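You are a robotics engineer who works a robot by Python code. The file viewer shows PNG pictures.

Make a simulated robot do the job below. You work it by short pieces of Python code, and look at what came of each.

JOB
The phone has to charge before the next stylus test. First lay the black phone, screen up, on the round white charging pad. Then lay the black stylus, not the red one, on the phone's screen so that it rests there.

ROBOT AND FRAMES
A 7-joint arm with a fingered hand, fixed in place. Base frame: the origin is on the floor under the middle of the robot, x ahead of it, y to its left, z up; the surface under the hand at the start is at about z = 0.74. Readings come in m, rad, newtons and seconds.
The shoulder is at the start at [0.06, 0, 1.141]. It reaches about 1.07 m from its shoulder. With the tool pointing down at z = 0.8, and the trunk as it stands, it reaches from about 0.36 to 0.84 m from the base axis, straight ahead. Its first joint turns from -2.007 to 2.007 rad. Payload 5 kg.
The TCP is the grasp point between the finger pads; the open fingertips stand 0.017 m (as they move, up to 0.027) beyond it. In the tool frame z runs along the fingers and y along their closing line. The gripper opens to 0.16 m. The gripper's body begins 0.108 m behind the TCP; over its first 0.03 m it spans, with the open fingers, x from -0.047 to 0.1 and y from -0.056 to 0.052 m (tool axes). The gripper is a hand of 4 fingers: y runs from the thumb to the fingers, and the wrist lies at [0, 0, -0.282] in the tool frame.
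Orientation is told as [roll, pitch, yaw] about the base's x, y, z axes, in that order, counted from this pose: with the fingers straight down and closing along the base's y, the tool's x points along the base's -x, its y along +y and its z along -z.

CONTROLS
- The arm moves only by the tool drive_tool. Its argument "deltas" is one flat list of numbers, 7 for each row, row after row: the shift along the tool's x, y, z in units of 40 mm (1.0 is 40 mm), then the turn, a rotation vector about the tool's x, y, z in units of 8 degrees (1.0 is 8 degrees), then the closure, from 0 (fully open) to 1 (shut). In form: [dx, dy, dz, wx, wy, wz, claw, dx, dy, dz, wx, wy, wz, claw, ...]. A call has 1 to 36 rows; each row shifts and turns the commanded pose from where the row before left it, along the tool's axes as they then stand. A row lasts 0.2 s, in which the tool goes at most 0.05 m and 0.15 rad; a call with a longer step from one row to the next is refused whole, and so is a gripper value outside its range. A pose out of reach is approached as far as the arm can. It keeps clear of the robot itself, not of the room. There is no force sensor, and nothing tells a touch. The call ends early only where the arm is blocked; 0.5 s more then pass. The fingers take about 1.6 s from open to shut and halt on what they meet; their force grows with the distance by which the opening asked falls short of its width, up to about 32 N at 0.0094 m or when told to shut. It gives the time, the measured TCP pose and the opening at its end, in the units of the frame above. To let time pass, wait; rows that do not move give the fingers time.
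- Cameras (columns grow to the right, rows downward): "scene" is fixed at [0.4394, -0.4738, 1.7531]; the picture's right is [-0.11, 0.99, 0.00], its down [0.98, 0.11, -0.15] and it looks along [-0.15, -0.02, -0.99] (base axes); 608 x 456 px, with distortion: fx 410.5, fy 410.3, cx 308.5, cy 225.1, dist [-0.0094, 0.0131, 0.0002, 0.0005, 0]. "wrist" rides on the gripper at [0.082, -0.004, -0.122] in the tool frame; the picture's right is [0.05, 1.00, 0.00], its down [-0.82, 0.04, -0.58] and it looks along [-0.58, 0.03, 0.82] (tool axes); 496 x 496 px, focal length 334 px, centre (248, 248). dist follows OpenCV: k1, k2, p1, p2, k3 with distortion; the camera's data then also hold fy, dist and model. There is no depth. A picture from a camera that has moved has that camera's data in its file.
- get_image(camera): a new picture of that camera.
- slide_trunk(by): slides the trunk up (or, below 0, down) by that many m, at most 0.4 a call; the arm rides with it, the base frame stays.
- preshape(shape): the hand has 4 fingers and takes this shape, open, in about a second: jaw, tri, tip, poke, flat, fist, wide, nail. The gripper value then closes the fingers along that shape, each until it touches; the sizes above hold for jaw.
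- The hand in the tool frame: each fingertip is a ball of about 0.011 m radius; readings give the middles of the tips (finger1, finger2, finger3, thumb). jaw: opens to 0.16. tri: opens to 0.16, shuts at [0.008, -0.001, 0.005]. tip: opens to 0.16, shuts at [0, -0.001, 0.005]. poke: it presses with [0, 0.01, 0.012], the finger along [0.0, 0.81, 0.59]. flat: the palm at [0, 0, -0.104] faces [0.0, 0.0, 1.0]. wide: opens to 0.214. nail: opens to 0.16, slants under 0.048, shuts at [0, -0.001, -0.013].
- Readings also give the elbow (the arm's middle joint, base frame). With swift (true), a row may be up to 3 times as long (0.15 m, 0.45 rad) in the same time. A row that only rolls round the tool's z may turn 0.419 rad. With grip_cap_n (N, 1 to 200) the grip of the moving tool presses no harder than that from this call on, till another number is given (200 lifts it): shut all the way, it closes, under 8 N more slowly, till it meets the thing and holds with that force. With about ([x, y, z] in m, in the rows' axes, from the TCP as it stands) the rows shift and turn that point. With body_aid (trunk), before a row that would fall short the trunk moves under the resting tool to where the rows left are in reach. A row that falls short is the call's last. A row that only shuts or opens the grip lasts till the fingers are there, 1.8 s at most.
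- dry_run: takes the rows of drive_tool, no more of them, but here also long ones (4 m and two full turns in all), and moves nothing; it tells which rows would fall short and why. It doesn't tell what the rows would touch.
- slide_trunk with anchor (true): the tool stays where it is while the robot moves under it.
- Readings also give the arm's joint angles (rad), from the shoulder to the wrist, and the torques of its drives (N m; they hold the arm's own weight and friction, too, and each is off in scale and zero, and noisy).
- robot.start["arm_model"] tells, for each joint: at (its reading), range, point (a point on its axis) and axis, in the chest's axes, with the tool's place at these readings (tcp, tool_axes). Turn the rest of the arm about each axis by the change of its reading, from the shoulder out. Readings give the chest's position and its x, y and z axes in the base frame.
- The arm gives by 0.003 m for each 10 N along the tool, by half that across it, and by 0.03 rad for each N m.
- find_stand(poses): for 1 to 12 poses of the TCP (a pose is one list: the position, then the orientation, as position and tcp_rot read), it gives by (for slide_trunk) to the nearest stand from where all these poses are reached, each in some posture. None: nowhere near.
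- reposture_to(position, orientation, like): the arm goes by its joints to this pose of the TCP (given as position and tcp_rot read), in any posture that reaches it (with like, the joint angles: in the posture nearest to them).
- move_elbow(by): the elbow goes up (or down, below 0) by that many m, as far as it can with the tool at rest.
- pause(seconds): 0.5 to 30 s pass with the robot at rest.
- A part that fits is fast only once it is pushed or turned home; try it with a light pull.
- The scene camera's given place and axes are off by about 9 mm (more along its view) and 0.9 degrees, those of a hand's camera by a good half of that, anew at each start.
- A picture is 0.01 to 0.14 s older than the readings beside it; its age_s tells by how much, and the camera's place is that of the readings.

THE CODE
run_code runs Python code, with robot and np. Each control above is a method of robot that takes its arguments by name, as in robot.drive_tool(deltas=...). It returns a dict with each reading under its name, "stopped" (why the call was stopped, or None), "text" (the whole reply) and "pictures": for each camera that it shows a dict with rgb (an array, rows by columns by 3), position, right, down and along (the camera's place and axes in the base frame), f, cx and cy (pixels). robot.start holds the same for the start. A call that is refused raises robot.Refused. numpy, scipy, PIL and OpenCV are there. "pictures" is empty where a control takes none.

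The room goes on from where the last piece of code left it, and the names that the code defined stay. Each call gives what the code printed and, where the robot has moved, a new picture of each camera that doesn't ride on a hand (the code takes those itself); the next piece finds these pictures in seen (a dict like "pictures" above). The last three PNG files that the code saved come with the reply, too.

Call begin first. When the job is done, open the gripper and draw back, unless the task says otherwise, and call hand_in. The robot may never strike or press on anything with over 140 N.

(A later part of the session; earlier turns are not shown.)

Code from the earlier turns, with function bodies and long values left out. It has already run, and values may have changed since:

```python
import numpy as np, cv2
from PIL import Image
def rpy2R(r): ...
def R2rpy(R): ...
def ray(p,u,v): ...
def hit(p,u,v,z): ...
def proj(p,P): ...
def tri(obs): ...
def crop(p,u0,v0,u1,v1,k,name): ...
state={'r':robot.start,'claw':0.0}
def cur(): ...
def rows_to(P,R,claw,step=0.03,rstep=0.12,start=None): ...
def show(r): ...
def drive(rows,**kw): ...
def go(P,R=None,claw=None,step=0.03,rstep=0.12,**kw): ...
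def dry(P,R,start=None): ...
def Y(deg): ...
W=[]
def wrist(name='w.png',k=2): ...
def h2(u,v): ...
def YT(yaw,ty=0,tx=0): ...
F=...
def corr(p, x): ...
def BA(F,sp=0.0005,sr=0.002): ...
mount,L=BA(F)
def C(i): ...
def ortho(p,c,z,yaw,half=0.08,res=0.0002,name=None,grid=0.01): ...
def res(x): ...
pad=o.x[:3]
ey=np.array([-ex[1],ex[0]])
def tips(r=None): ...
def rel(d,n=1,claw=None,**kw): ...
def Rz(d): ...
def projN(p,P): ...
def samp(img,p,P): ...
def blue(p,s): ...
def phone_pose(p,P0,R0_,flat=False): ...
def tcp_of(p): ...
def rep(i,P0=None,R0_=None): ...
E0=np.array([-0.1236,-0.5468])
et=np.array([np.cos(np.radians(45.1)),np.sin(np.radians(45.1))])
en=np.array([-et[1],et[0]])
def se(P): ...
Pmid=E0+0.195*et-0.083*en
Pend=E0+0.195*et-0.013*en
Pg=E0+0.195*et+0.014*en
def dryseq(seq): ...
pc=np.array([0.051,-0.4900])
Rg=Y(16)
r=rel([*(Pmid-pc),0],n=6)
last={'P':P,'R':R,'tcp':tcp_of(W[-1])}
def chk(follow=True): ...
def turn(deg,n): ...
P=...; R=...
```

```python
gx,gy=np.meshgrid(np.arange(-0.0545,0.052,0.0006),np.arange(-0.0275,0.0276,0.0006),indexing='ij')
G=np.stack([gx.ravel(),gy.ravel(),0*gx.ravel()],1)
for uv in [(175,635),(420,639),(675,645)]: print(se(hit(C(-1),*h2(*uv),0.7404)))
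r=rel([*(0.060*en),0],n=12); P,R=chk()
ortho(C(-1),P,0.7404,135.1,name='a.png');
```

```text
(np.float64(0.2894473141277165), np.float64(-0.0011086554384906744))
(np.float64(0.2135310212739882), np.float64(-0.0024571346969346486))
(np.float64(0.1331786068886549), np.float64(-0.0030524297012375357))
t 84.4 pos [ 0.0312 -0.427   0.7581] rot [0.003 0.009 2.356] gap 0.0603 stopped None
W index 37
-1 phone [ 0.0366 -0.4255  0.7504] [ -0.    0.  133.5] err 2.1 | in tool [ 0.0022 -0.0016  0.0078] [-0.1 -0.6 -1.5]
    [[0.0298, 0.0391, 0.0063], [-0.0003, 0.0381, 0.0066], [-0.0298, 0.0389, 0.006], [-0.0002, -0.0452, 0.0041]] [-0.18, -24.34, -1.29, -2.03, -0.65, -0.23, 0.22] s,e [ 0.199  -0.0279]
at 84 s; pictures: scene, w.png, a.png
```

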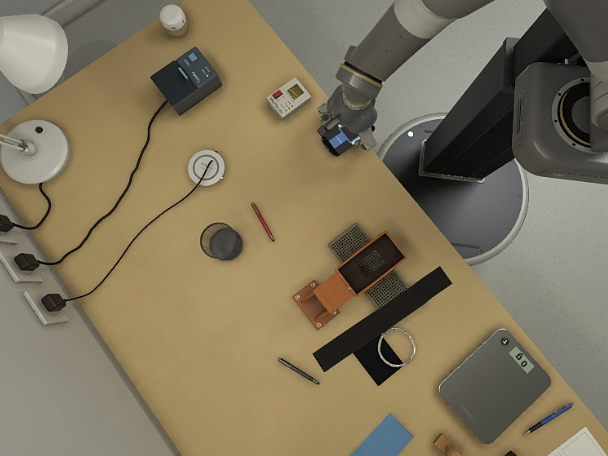

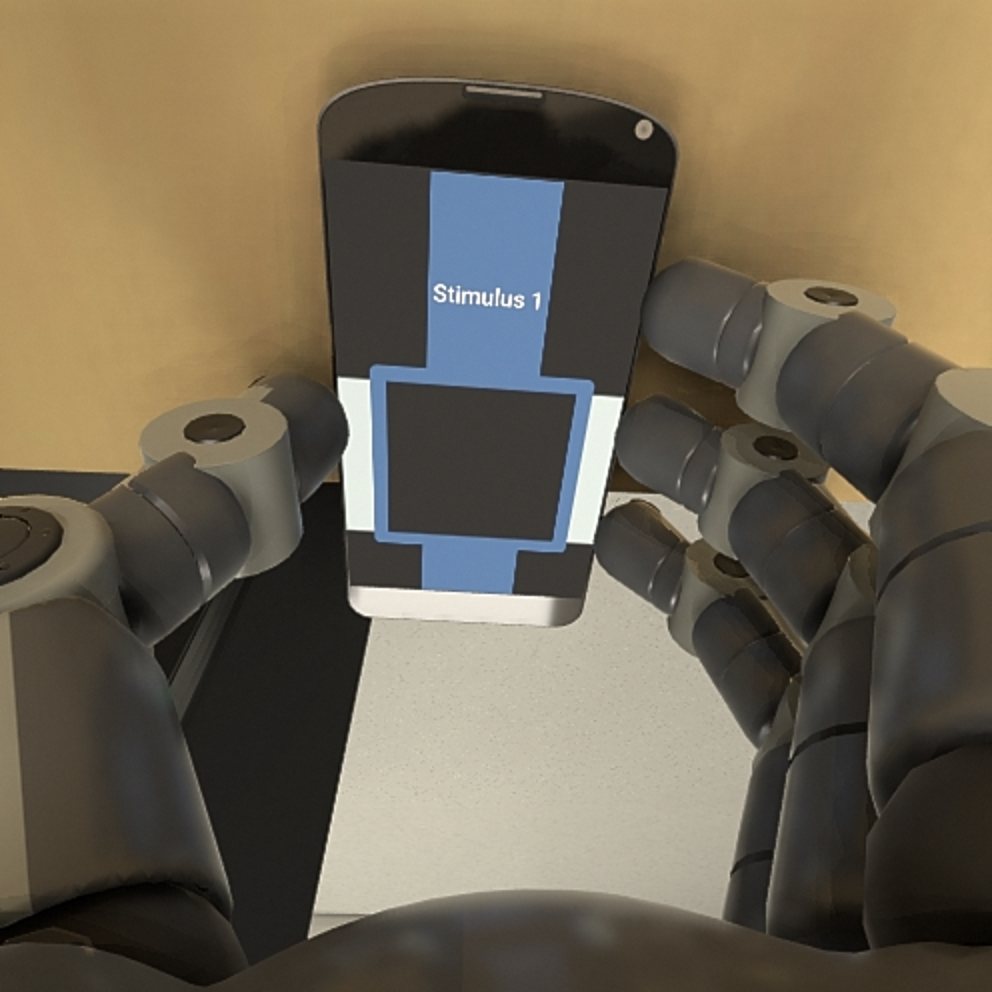

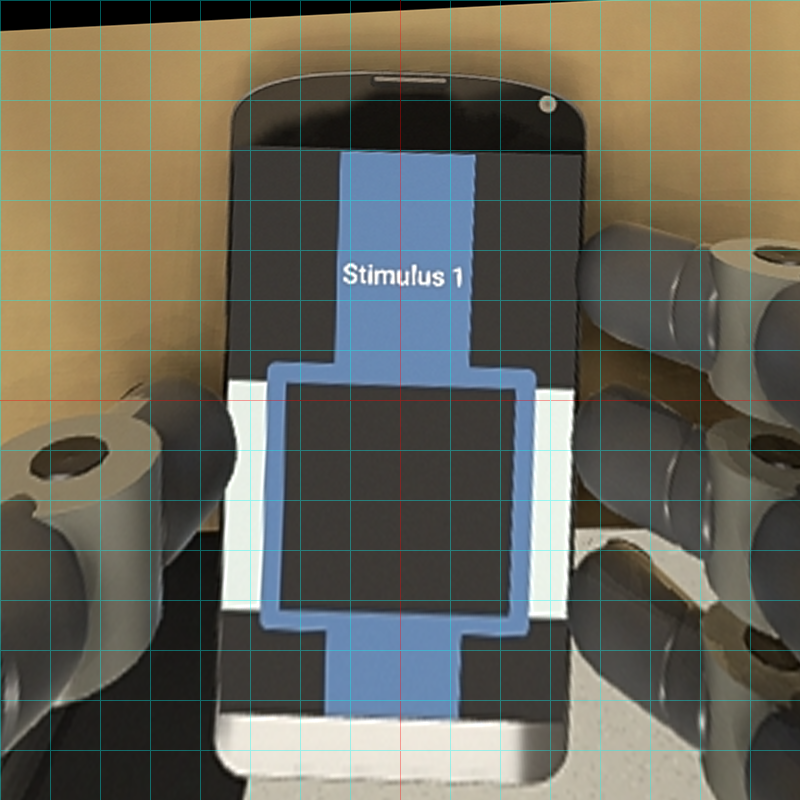

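```python
r=rel([*(0.012*en),0],n=4); P,R=chk()
ortho(C(-1),P,P[2]-0.0095,135.1,name='a.png');
r=drive([[0]*6+[c] for c in [0.6,0.56,0.52,0.48,0.45]]); P,R=chk()
r=rel([0,0,0.08],n=6); P,R=chk(False)
ortho(C(-1),P,P[2]-0.0095,135.1,name='b.png');
```

```text
t 85.6 pos [ 0.0241 -0.4192  0.7592] rot [0.004 0.011 2.356] gap 0.0603 stopped None
W index 38
-1 phone [ 0.0277 -0.4188  0.749 ] [ -0.1  -0.  133.5] err 2.1 | in tool [ 0.0022 -0.0017  0.0077] [-0.1 -0.6 -1.5]
    [[0.0298, 0.0391, 0.0063], [-0.0003, 0.0381, 0.0066], [-0.0298, 0.0389, 0.006], [-0.0002, -0.0452, 0.0041]] [-0.53, -22.79, -2.09, -1.22, -0.71, -0.13, 0.32] s,e [ 0.1975 -0.0169]
t 87.9 pos [ 0.0229 -0.4165  0.7582] rot [0.005 0.006 2.365] gap 0.0893 stopped None
W index 39
-1 phone [ 0.0271 -0.4166  0.7489] [ -0.1  -0.1 133.5] err 1.8 | in tool [ 0.0046 -0.0012  0.0071] [-0.2 -0.6 -2. ]
    [[0.0302, 0.0587, 0.0065], [-0.0001, 0.0588, 0.006], [-0.0307, 0.0525, 0.0058], [-0.0002, -0.0549, 0.0049]] [-1.96, -23.72, 0.27, -3.17, -0.49, -0.12, 0.23] s,e [ 0.1986 -0.0148]
t 89.5 pos [ 0.0216 -0.4175  0.8372] rot [-0.002  0.007  2.365] gap 0.088 stopped None
W index 40
-1 phone [ 0.0278 -0.4186  0.7494] [  0.1  -0.3 133.5] err 3.3 | in tool [ 0.0043 -0.0012  0.0857] [ 0.3 -0.7 -2. ]
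    [[0.0307, 0.0549, 0.0059], [-0.0002, 0.0548, 0.006], [-0.0292, 0.0542, 0.0063], [0.0, -0.0562, 0.0043]] [-2.37, -24.59, -1.17, -5.91, -0.48, -0.47, 0.31] s,e [ 0.1976 -0.0167]
at 90 s; pictures: scene, a.png, w.png, b.png
```

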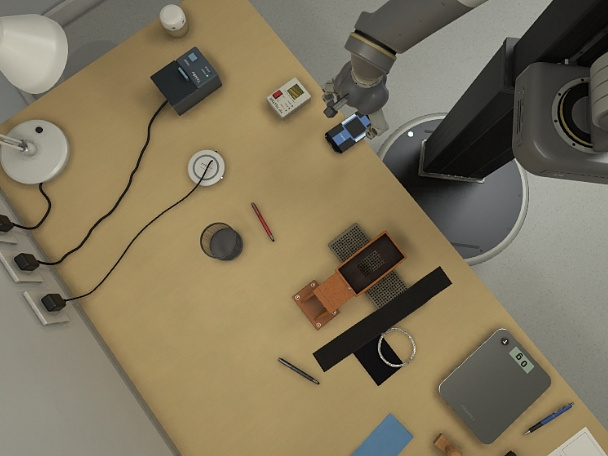

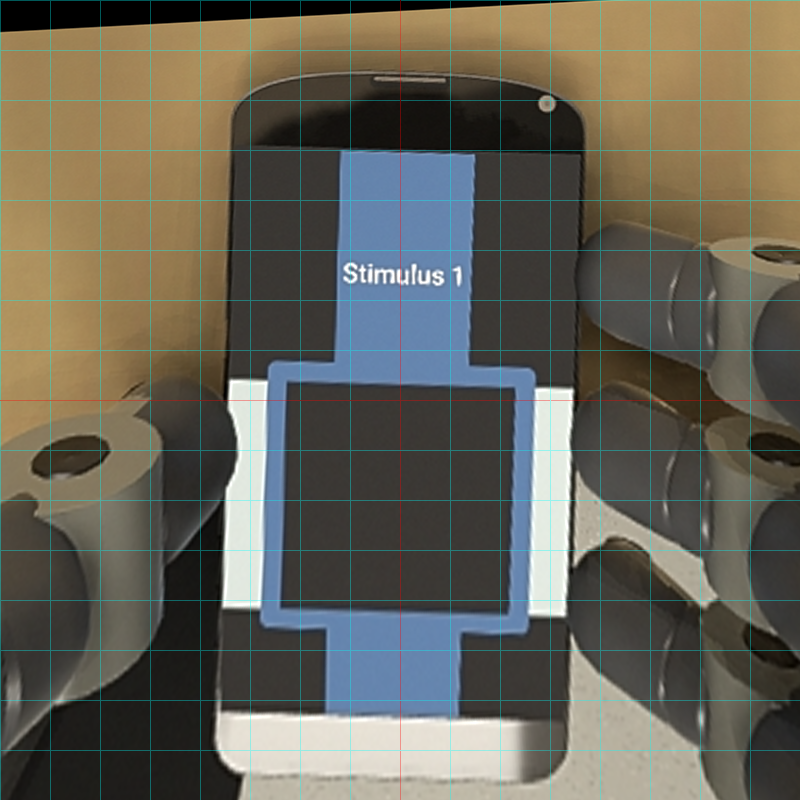

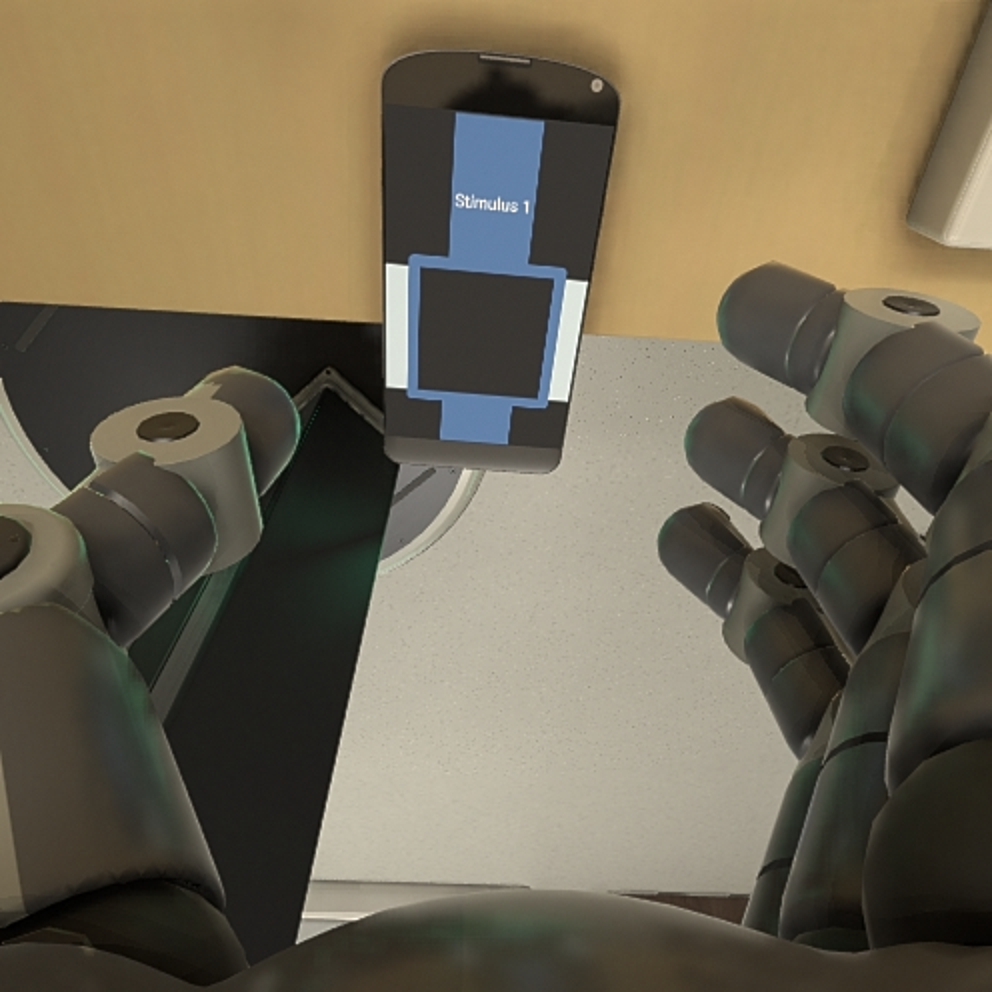

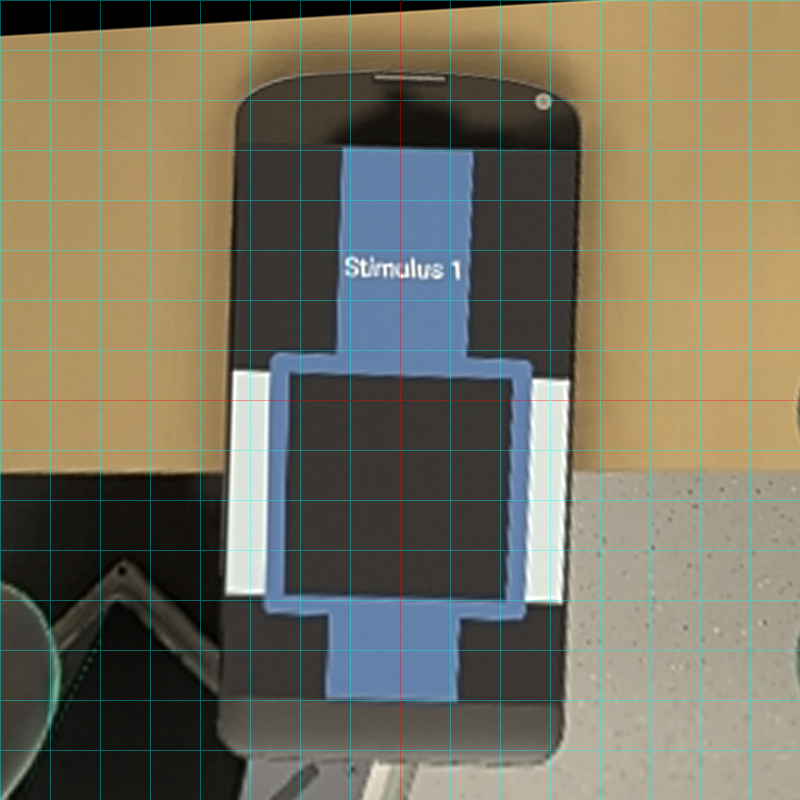

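```python
Pph=P.copy(); psi=133.5
px=np.array([np.cos(np.radians(psi)),np.sin(np.radians(psi)),0])
Pg=Pph+0.027*px
r=go([Pg[0],Pg[1],0.84],Y(45),rstep=0.14)
r=go([Pg[0],Pg[1],0.84],Y(psi-180),rstep=0.14)
r=robot.preshape(shape='tri'); state['r']=r; state['claw']=0
r=drive([[0]*6+[0.45]]*3); print(r['text'])
P,R=chk(False)
ortho(C(-1),P,P[2]-0.0095,135.1,name='b.png');
```

```text
t 92.4 pos [ 0.0086 -0.3991  0.8393] rot [-0.002  0.     0.785] gap 0.0885 stopped None
t 95.1 pos [ 0.0109 -0.3997  0.8407] rot [ 0.006  0.002 -0.818] gap 0.0885 stopped None
t 98.3 pos [ 0.0109 -0.3994  0.8407] rot [ 0.005  0.002 -0.814] gap 0.0889 stopped None
clock: 98.3
position: [0.0109, -0.3994, 0.8407]
tcp_rot: [0.005, 0.002, -0.814]
finger_gap: 0.0889
shape: tri
fingertips: [[0.0305, 0.0538, 0.0053], [0.0004, 0.054, 0.006], [-0.0302, 0.1255, -0.0152], [0.0007, -0.0586, 0.0047]]
joint angles: [0.853, 0.738, -0.96, 2.262, 0.824, 0.813, 2.731]
joint torques: [-2.0, -22.14, -6.3, -4.22, -0.42, -0.34, 0.21]
elbow: [0.2193, -0.231, 1.411]
joints allow a turn about the tool's z of: [1.047, -6.283]
trunk travel left (down, up): [-0.75, 0.24]
chest position: [0.0001, 0.0012, 1.1403]
chest axes: [[1.0, 0.0, 0.0], [0.0, 1.0, 0.0001], [0.0, -0.0001, 1.0]]
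W index 41
-1 phone [ 0.0269 -0.4171  0.7502] [  0.1   0.  133.5] err 8.3 | in tool [-0.0259  0.0005  0.0889] [   0.2    0.2 -180. ]
    [[0.0305, 0.0538, 0.0053], [0.0004, 0.054, 0.006], [-0.0302, 0.1255, -0.0152], [0.0007, -0.0586, 0.0047]] [-2.0, -22.14, -6.3, -4.22, -0.42, -0.34, 0.21] s,e [ 0.1981 -0.0151]
at 98 s; pictures: scene, w.png, b.png
```

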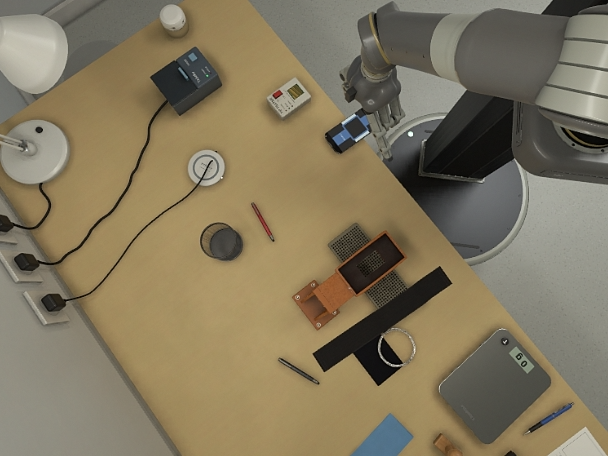

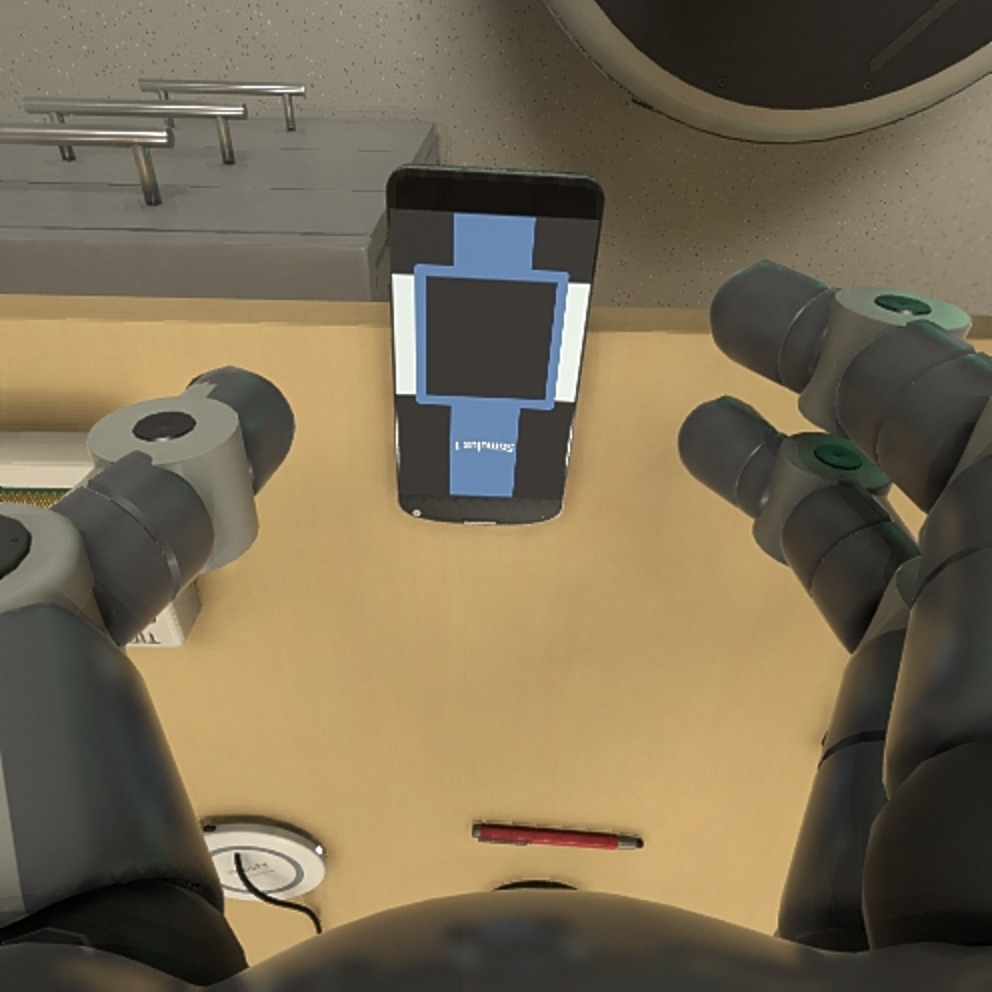

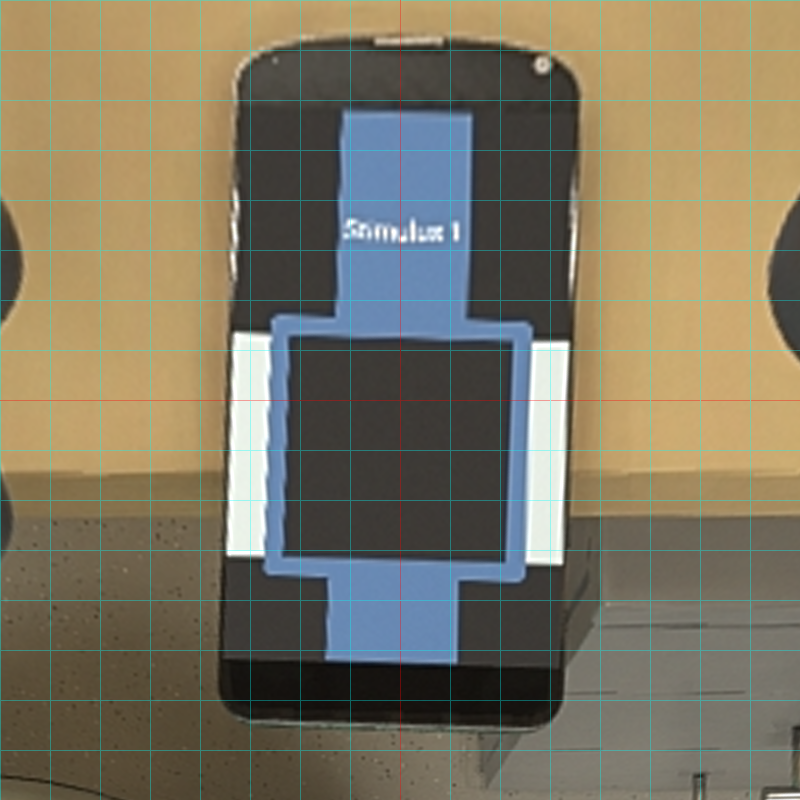

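```python
Rg=YT(psi-180,0,-1.3)
def servo(intool,Rg,step=0.01,**kw):
    # move so that the phone centre sits at 'intool' in the tool frame
    tp,tR=tcp_of(W[-1]); target=last['P']-Rg@np.array(intool)
    return drive(rows_to(target,Rg,state['claw'],step,0.1,start=(tp,tR)),**kw)
servo([-0.027,-0.001,0.03],Rg,0.015); P,R=chk(False)
servo([-0.027,-0.001,0.012],Rg,0.006); P,R=chk(False)
```

```text
t 99.6 pos [ 0.0082 -0.3976  0.7814] rot [ 0.023 -0.001 -0.815] gap 0.0896 stopped None
W index 42
-1 phone [ 0.0283 -0.4169  0.7504] [ -0.1   0.2 133.6] err 6.4 | in tool [-0.0277  0.0002  0.0302] [   1.2    0.1 -179.8]
    [[0.0305, 0.0538, 0.0053], [0.0004, 0.054, 0.006], [-0.0302, 0.1255, -0.0152], [0.0, -0.0569, 0.0045]] [-1.69, -24.44, -6.99, -2.85, -0.56, -0.39, 0.27] s,e [ 0.1993 -0.0159]
t 100.8 pos [ 0.0109 -0.3977  0.7632] rot [ 0.023  0.002 -0.813] gap 0.0896 stopped None
W index 43
-1 phone [ 0.0277 -0.415   0.7507] [ -0.1   0.2 133.4] err 6.1 | in tool [-0.0269 -0.0012  0.0121] [   1.1    0.1 -179.9]
    [[0.0305, 0.0538, 0.0053], [0.0004, 0.054, 0.006], [-0.0302, 0.1255, -0.0152], [0.0, -0.0569, 0.0045]] [-0.96, -24.42, -5.96, -2.95, -0.4, -0.39, 0.22] s,e [ 0.2002 -0.0141]
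at 101 s; pictures: scene, w.png
```

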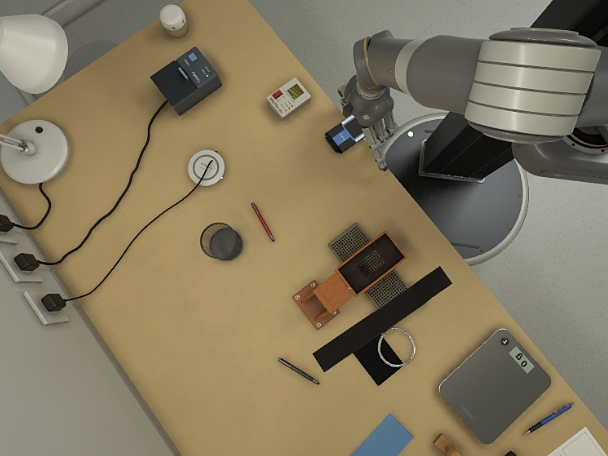

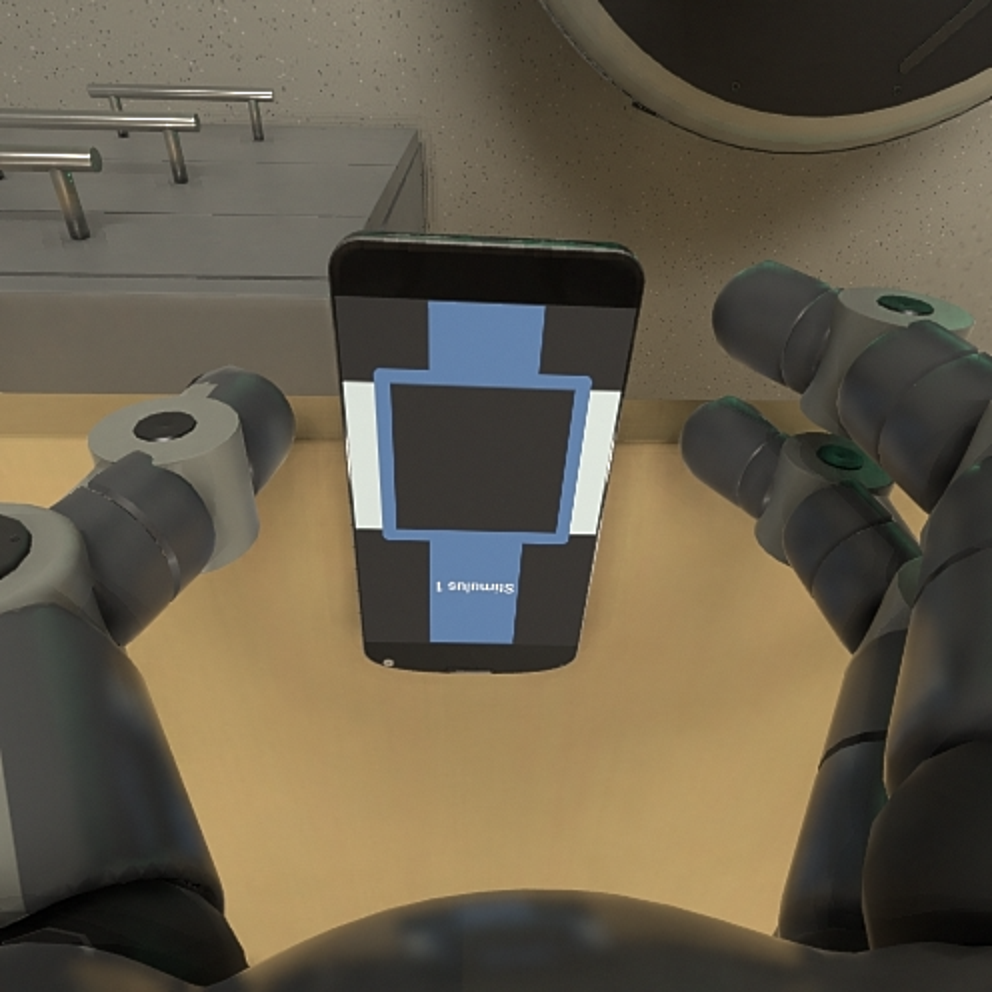

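```python
servo([-0.027,-0.001,0.0],Rg,0.004); P,R=chk(False)
r=drive([[0]*6+[0.53]]*3); P,R=chk(False); print(tips())
```

```text
t 101.8 pos [ 0.0107 -0.3965  0.7514] rot [ 0.024  0.001 -0.805] gap 0.0896 stopped None
W index 44
-1 phone [ 0.0274 -0.4161  0.7491] [  0.    0.  133.5] err 6.1 | in tool [-0.0267 -0.0014 -0.0002] [  1.2   0.2 179.7]
    [[0.0305, 0.0538, 0.0053], [0.0004, 0.054, 0.006], [-0.0302, 0.1255, -0.0152], [0.0, -0.0569, 0.0045]] [-1.75, -25.86, -6.06, -2.05, -0.42, -0.36, 0.17] s,e [ 0.1992 -0.0147]
t 103.7 pos [ 0.0107 -0.3965  0.7517] rot [ 0.024 -0.001 -0.805] gap 0.0764 stopped None
W index 45
-1 phone [ 0.0274 -0.416   0.7491] [ -0.    0.  133.5] err 6.0 | in tool [-0.0266 -0.0015  0.0001] [  1.2   0.1 179.6]
    [[0.0297, 0.0475, 0.0062], [0.0, 0.0472, 0.0056], [-0.031, 0.1159, -0.0068], [-0.0001, -0.0506, 0.0044]] [-1.34, -25.23, -6.02, -2.09, -0.39, -0.34, 0.19] s,e [ 0.1992 -0.0146]
[[ 0.0245 -0.3421  0.7466]
 [ 0.0448 -0.3637  0.7472]
 [ 0.1156 -0.3386  0.7613]
 [-0.0256 -0.4316  0.7461]]
at 104 s; pictures: scene, w.png
```

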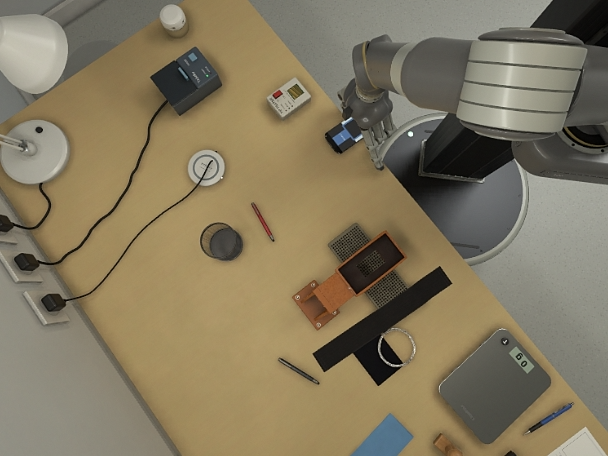

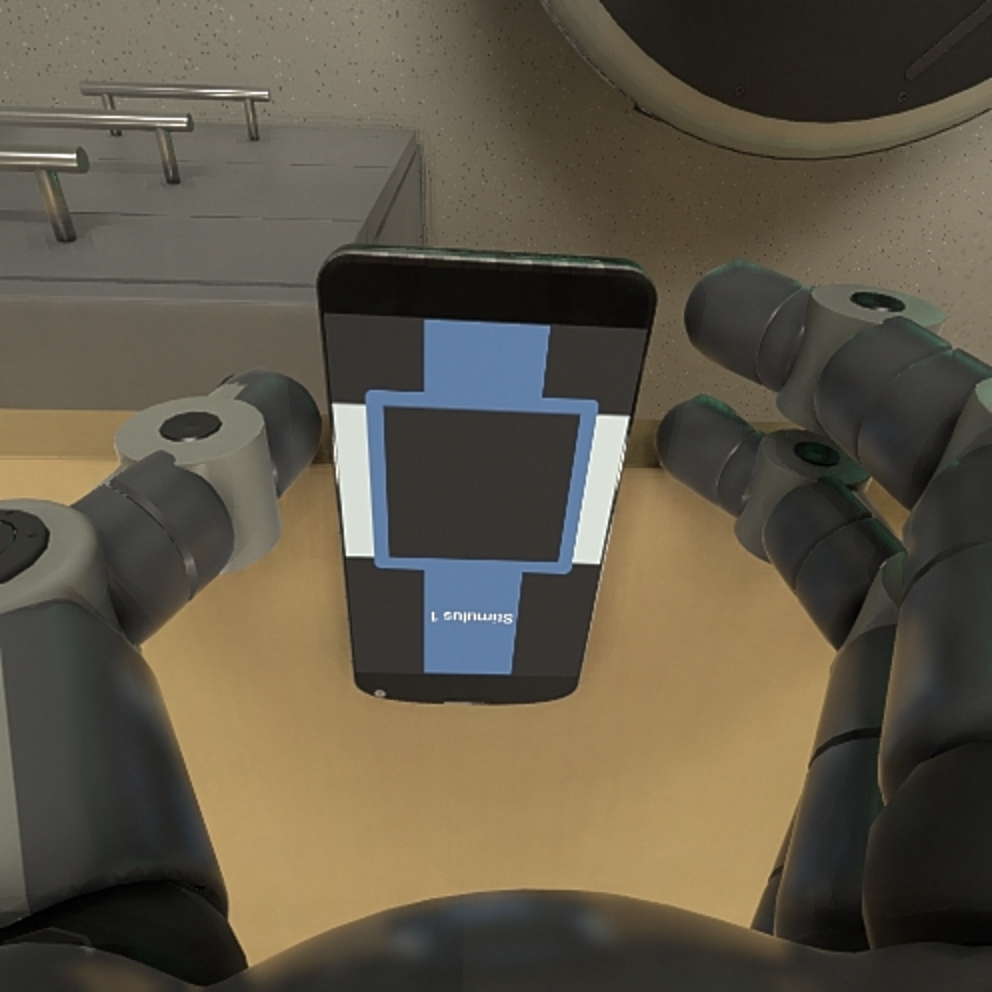

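```python
r=drive([[0]*6+[1.0]]*5,grip_cap_n=5); P,R=chk(False)
```

```text
t 105.9 pos [ 0.0107 -0.3967  0.7514] rot [ 0.024  0.001 -0.805] gap 0.0629 stopped None
W index 46
-1 phone [ 0.0291 -0.4152  0.7493] [  0.2  -0.  133.8] err 6.0 | in tool [-0.0271  0.0004 -0.0004] [  1.5   0.1 180. ]
    [[0.0301, 0.0414, 0.0059], [-0.0001, 0.0399, 0.0059], [-0.0298, 0.1024, 0.0], [0.0004, -0.0448, 0.0043]] [-1.67, -25.11, -6.51, -2.88, -0.5, -0.23, 0.2] s,e [ 0.201  -0.0152]
at 106 s; pictures: scene, w.png
```

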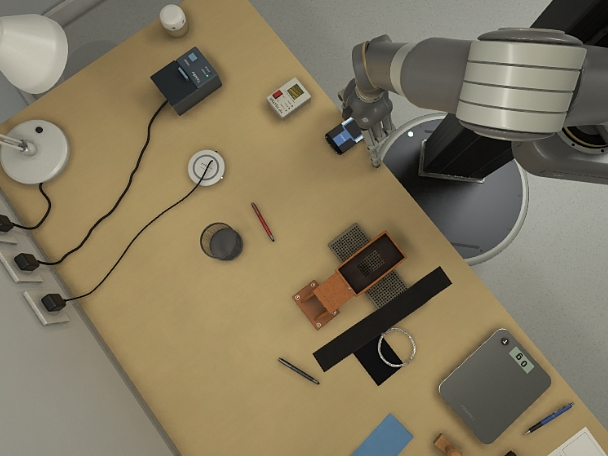

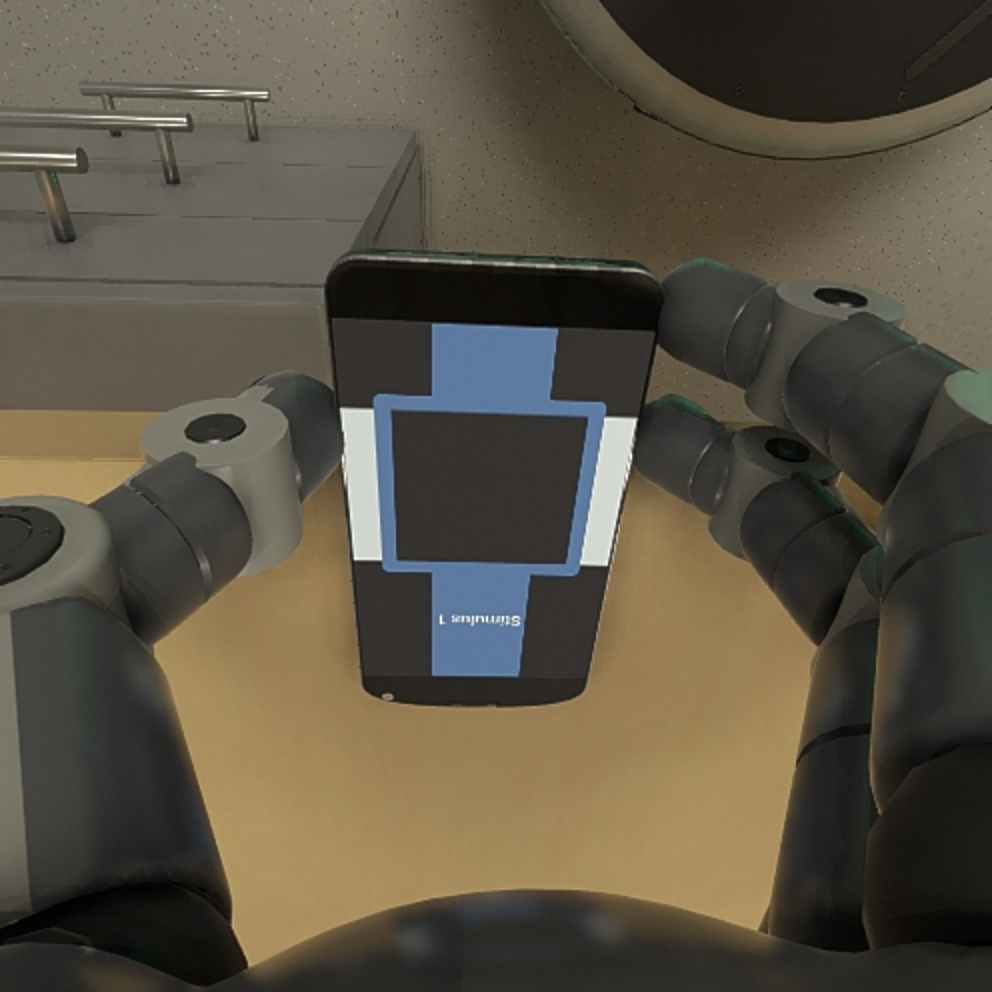

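```python
r=drive([[0]*6+[1.0]]*4,grip_cap_n=16); P,R=chk(False)
tp,tR=tcp_of(W[-1]); it=tR.T@(P-tp)
if abs(it[2])<0.002 and r['finger_gap']>0.058:
    r=rel([0,0,0.004],n=4); P,R=chk()
```

```text
t 106.8 pos [ 0.0107 -0.3965  0.7515] rot [ 0.024 -0.001 -0.805] gap 0.0607 stopped None
W index 47
-1 phone [ 0.0293 -0.415   0.7494] [  0.1  -0.  134.5] err 6.1 | in tool [-0.0271  0.0006 -0.0003] [   1.4    0.  -179.4]
    [[0.0296, 0.0408, 0.006], [0.0001, 0.04, 0.0056], [-0.0303, 0.0971, 0.0042], [-0.0003, -0.0442, 0.0038]] [-0.98, -25.32, -5.97, -2.77, -0.57, -0.32, 0.18] s,e [ 0.2013 -0.0152]
t 107.9 pos [ 0.0112 -0.3973  0.7545] rot [ 0.024  0.001 -0.805] gap 0.0608 stopped None
W index 48
-1 phone [ 0.0315 -0.4155  0.7524] [  0.8  -1.9 134.6] err 6.1 | in tool [-0.0272  0.0007  0.0009] [   1.9   -1.7 -179.3]
    [[0.0296, 0.0408, 0.006], [-0.0005, 0.0401, 0.0071], [-0.0301, 0.0959, 0.0038], [-0.0003, -0.0442, 0.0038]] [-2.31, -24.73, -6.72, -2.9, -0.49, -0.27, 0.27] s,e [ 0.2025 -0.0172]
at 108 s; pictures: scene, w.png
```

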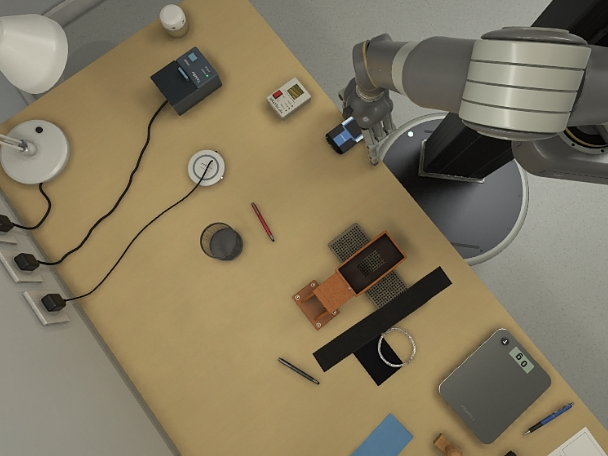

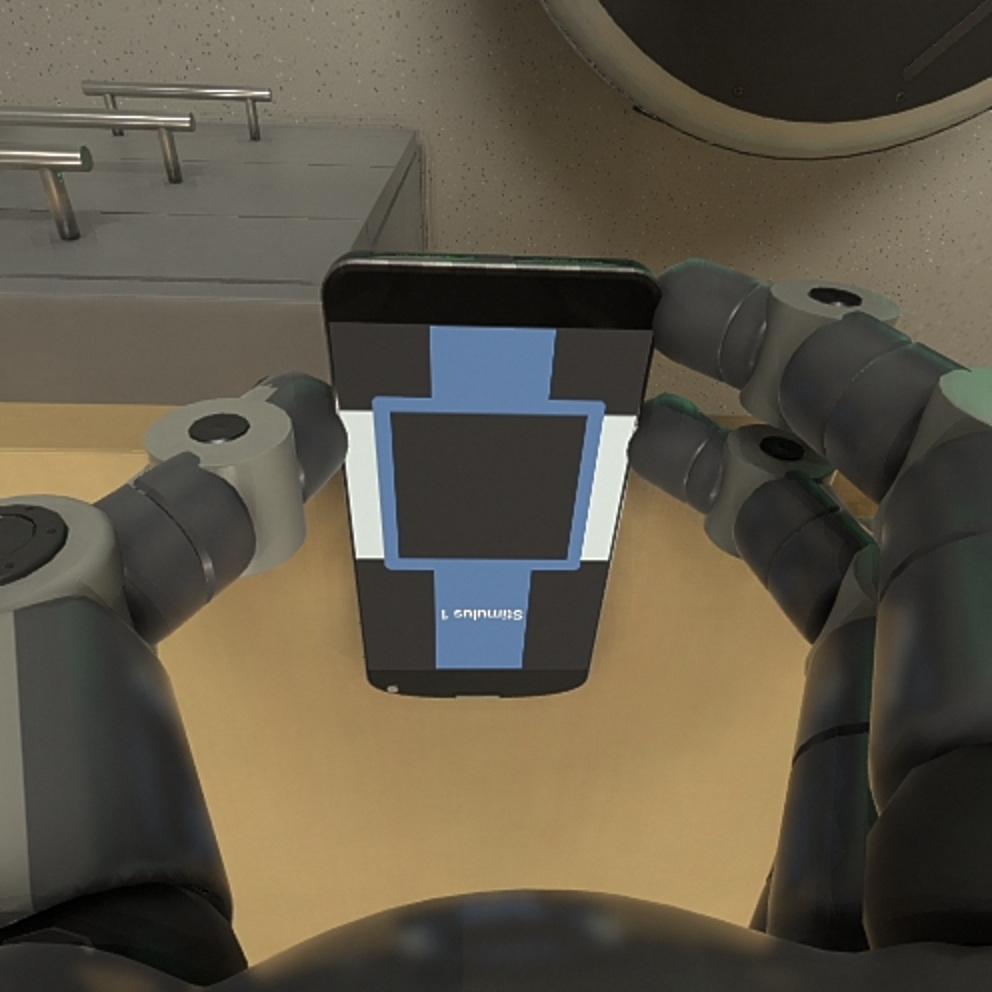

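```python
r=drive([[0]*6+[1.0]]*3,grip_cap_n=28); P,R=chk()
r=rel([0,0,0.004],n=3); P,R=chk()
```

```text
t 108.6 pos [ 0.0112 -0.3975  0.7543] rot [ 0.024  0.001 -0.805] gap 0.0597 stopped None
W index 49
-1 phone [ 0.0318 -0.4153  0.7523] [  0.6  -2.  135. ] err 6.1 | in tool [-0.0272  0.0011  0.0008] [   1.7   -1.9 -178.9]
    [[0.03, 0.0391, 0.006], [-0.0003, 0.0406, 0.0058], [-0.0302, 0.0948, 0.0039], [-0.0003, -0.0442, 0.0038]] [-1.32, -25.25, -6.4, -2.25, -0.36, -0.3, 0.25] s,e [ 0.2028 -0.0173]
t 109.5 pos [ 0.0103 -0.3966  0.7593] rot [ 0.021  0.002 -0.805] gap 0.0597 stopped None
W index 50
-1 phone [ 0.0305 -0.4149  0.7569] [  0.5  -1.9 135.1] err 6.1 | in tool [-0.0272  0.0011  0.0008] [   1.7   -1.9 -178.9]
    [[0.03, 0.0391, 0.006], [-0.0003, 0.0406, 0.0058], [-0.0302, 0.0944, 0.0038], [-0.0003, -0.0442, 0.0038]] [-1.77, -25.69, -6.27, -2.18, -0.44, -0.23, 0.23] s,e [ 0.2022 -0.016 ]
at 110 s; pictures: scene, w.png
```

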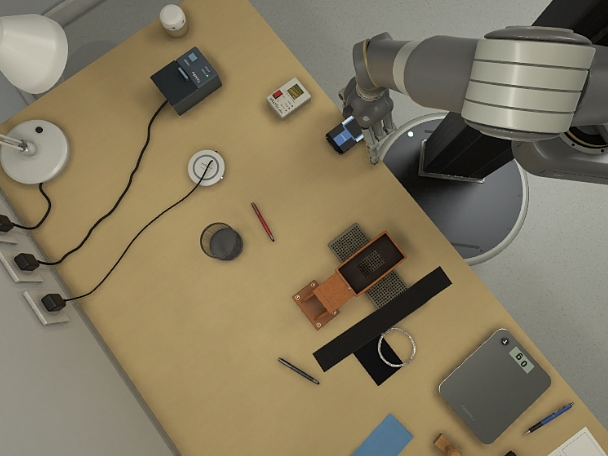

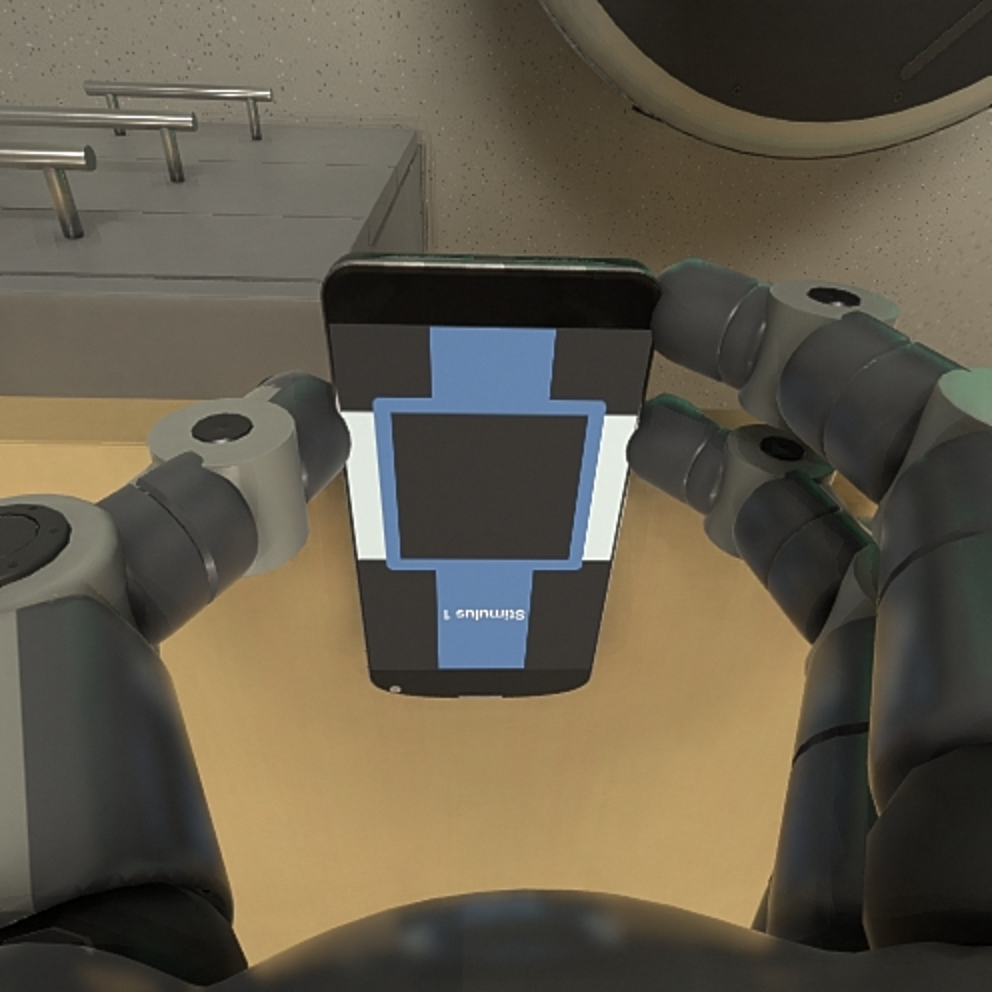

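```python
r=rel([0,0,0.014],n=3)
r=rel([0.07,-0.06,0.003],n=7); P,R=chk()
F2={'cordend':dict(F['cordend']),'led':dict(F['led'])}
F2['cordend'][41]=(238,855);F2['led'][41]=(319,850)
for n,o in F2.items(): print(n,tri([(C(i),*h2(*uv)) for i,uv in o.items()]))
Image.fromarray(np.hstack([ortho(C(i),pad,0.752,0,half=0.06) for i in (2,9,41)])).save('b.png')
```

```text
t 110.5 pos [ 0.0106 -0.3972  0.7714] rot [ 0.021  0.    -0.805] gap 0.0592 stopped None
t 112.2 pos [ 0.0818 -0.4579  0.7768] rot [ 0.021  0.004 -0.805] gap 0.0592 stopped None
W index 51
-1 phone [ 0.1024 -0.4734  0.7719] [  0.2  -2.4 138.2] err 6.2 | in tool [-0.0272  0.0027  0.0032] [   1.4   -2.3 -175.8]
    [[0.0298, 0.037, 0.0061], [-0.0003, 0.0406, 0.0058], [-0.0302, 0.0944, 0.0038], [-0.0002, -0.043, 0.0035]] [-0.81, -27.27, -7.94, -3.59, -0.26, -0.38, 0.22] s,e [ 0.2115 -0.1082]
cordend (array([ 0.151 , -0.7548,  0.753 ]), [array([ 0.4, -1.1]), array([-0.1,  0.8]), array([0.2, 1.2]), array([-1.8,  0.1]), array([-0.3,  0.3]), array([-1. , -0.8])])
led (array([ 0.1915, -0.7253,  0.7464]), [array([0.3, 0.1]), array([-0.3, -0.8]), array([-0.7, -0.1]), array([ 0.7, -0.3]), array([-0.4,  0.1]), array([-0.2,  0.8]), array([ 0. , -0.1])])
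at 112 s; pictures: scene, w.png, b.png
```

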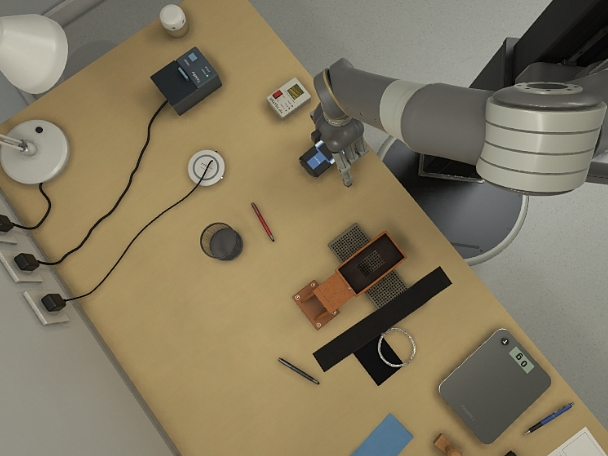

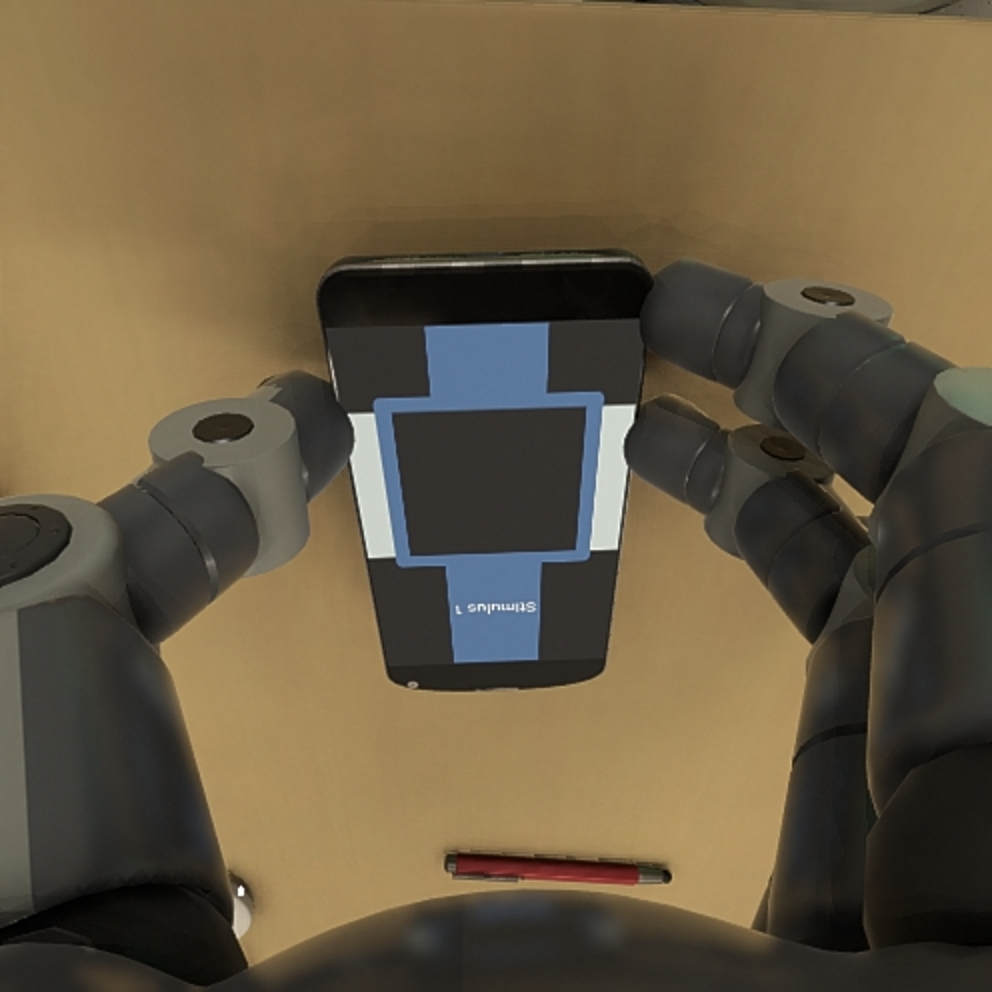

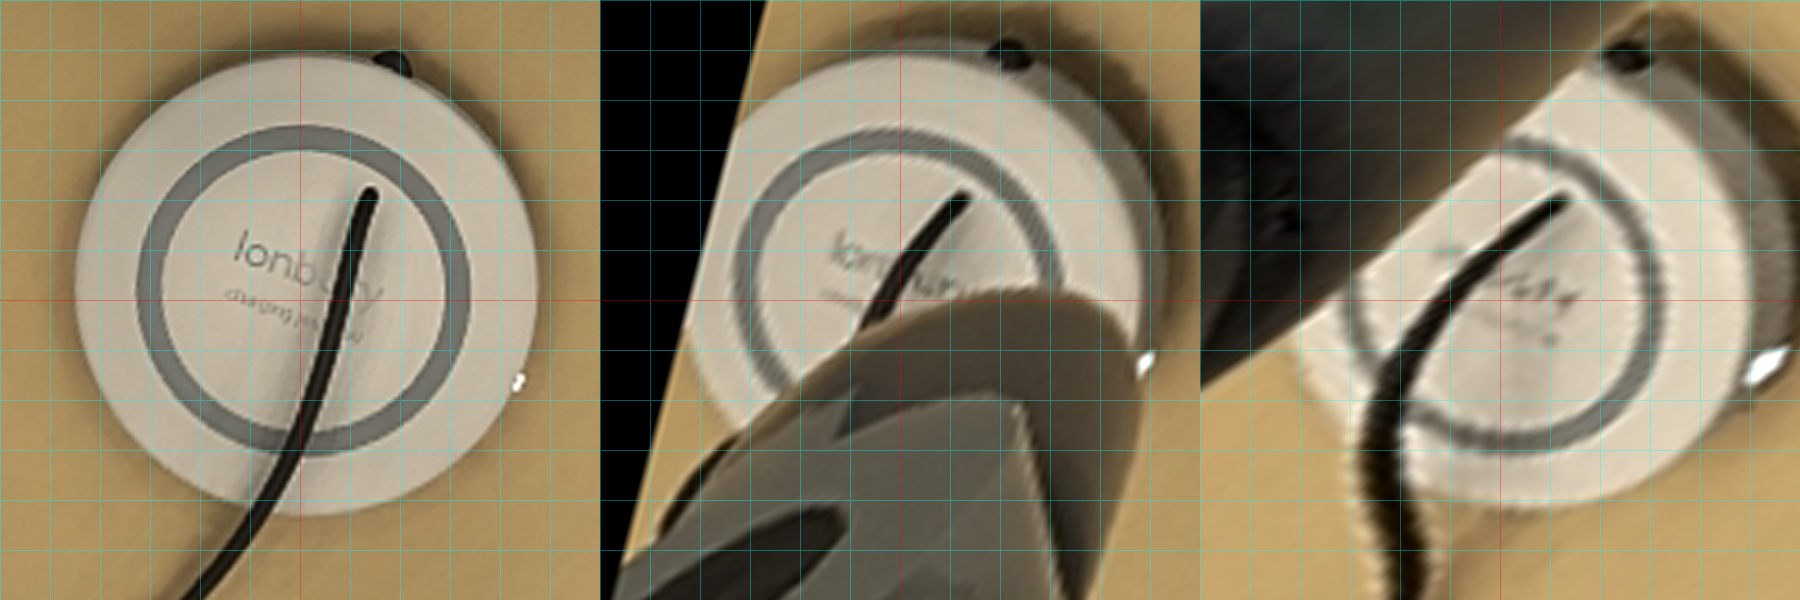

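```python
def smooth_rows(d,n,dz_first=None):
    p,R=cur(); t=np.linspace(0,1,n+1); s=10*t**3-15*t**4+6*t**5
    path=np.outer(s,d)
    if dz_first is not None:
        tt=np.clip(t/dz_first,0,1); path[:,2]=d[2]*(3*tt**2-2*tt**3)
    return [list(R.T@q/0.04)+[0,0,0,state['claw']] for q in np.diff(path,axis=0)]
pad=np.array([0.1712,-0.768,0.752])
p_,R_=cur()
dryseq([([0.112,-0.605,0.763],R_),([0.151,-0.752,0.774],R_),([0.151,-0.752,0.76],R_)])
r=drive(smooth_rows(np.array([0.112,-0.605,0.764])-p_,10,0.6)); P,R=chk()
```

```text
5 would fall short: row 4, 5 (row 4: joint 7 at its end (1 is at the shoulder); short by 0.017 m and 0.0 rad; another posture of the arm reaches the last pose; with body_aid the robot looks for a place from which the rows are in reach)
fingertips at the last pose, as now bent (base frame): [[0.156, -0.703, 0.754], [0.179, -0.723, 0.754], [0.238, -0.707, 0.757], [0.119, -0.781, 0.754]]
t 114.5 pos [ 0.1116 -0.6048  0.763 ] rot [ 0.022  0.004 -0.805] gap 0.0592 stopped None
W index 52
-1 phone [ 0.1315 -0.6217  0.7576] [  0.2  -2.7 138.2] err 6.0 | in tool [-0.0272  0.0027  0.0033] [   1.5   -2.6 -175.7]
    [[0.0298, 0.037, 0.0061], [-0.0003, 0.0406, 0.0058], [-0.0302, 0.0944, 0.0038], [-0.0002, -0.043, 0.0035]] [-1.66, -34.18, -11.39, -3.51, -0.25, -0.42, 0.17] s,e [ 0.127  -0.2336]
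at 115 s; pictures: scene, w.png
```

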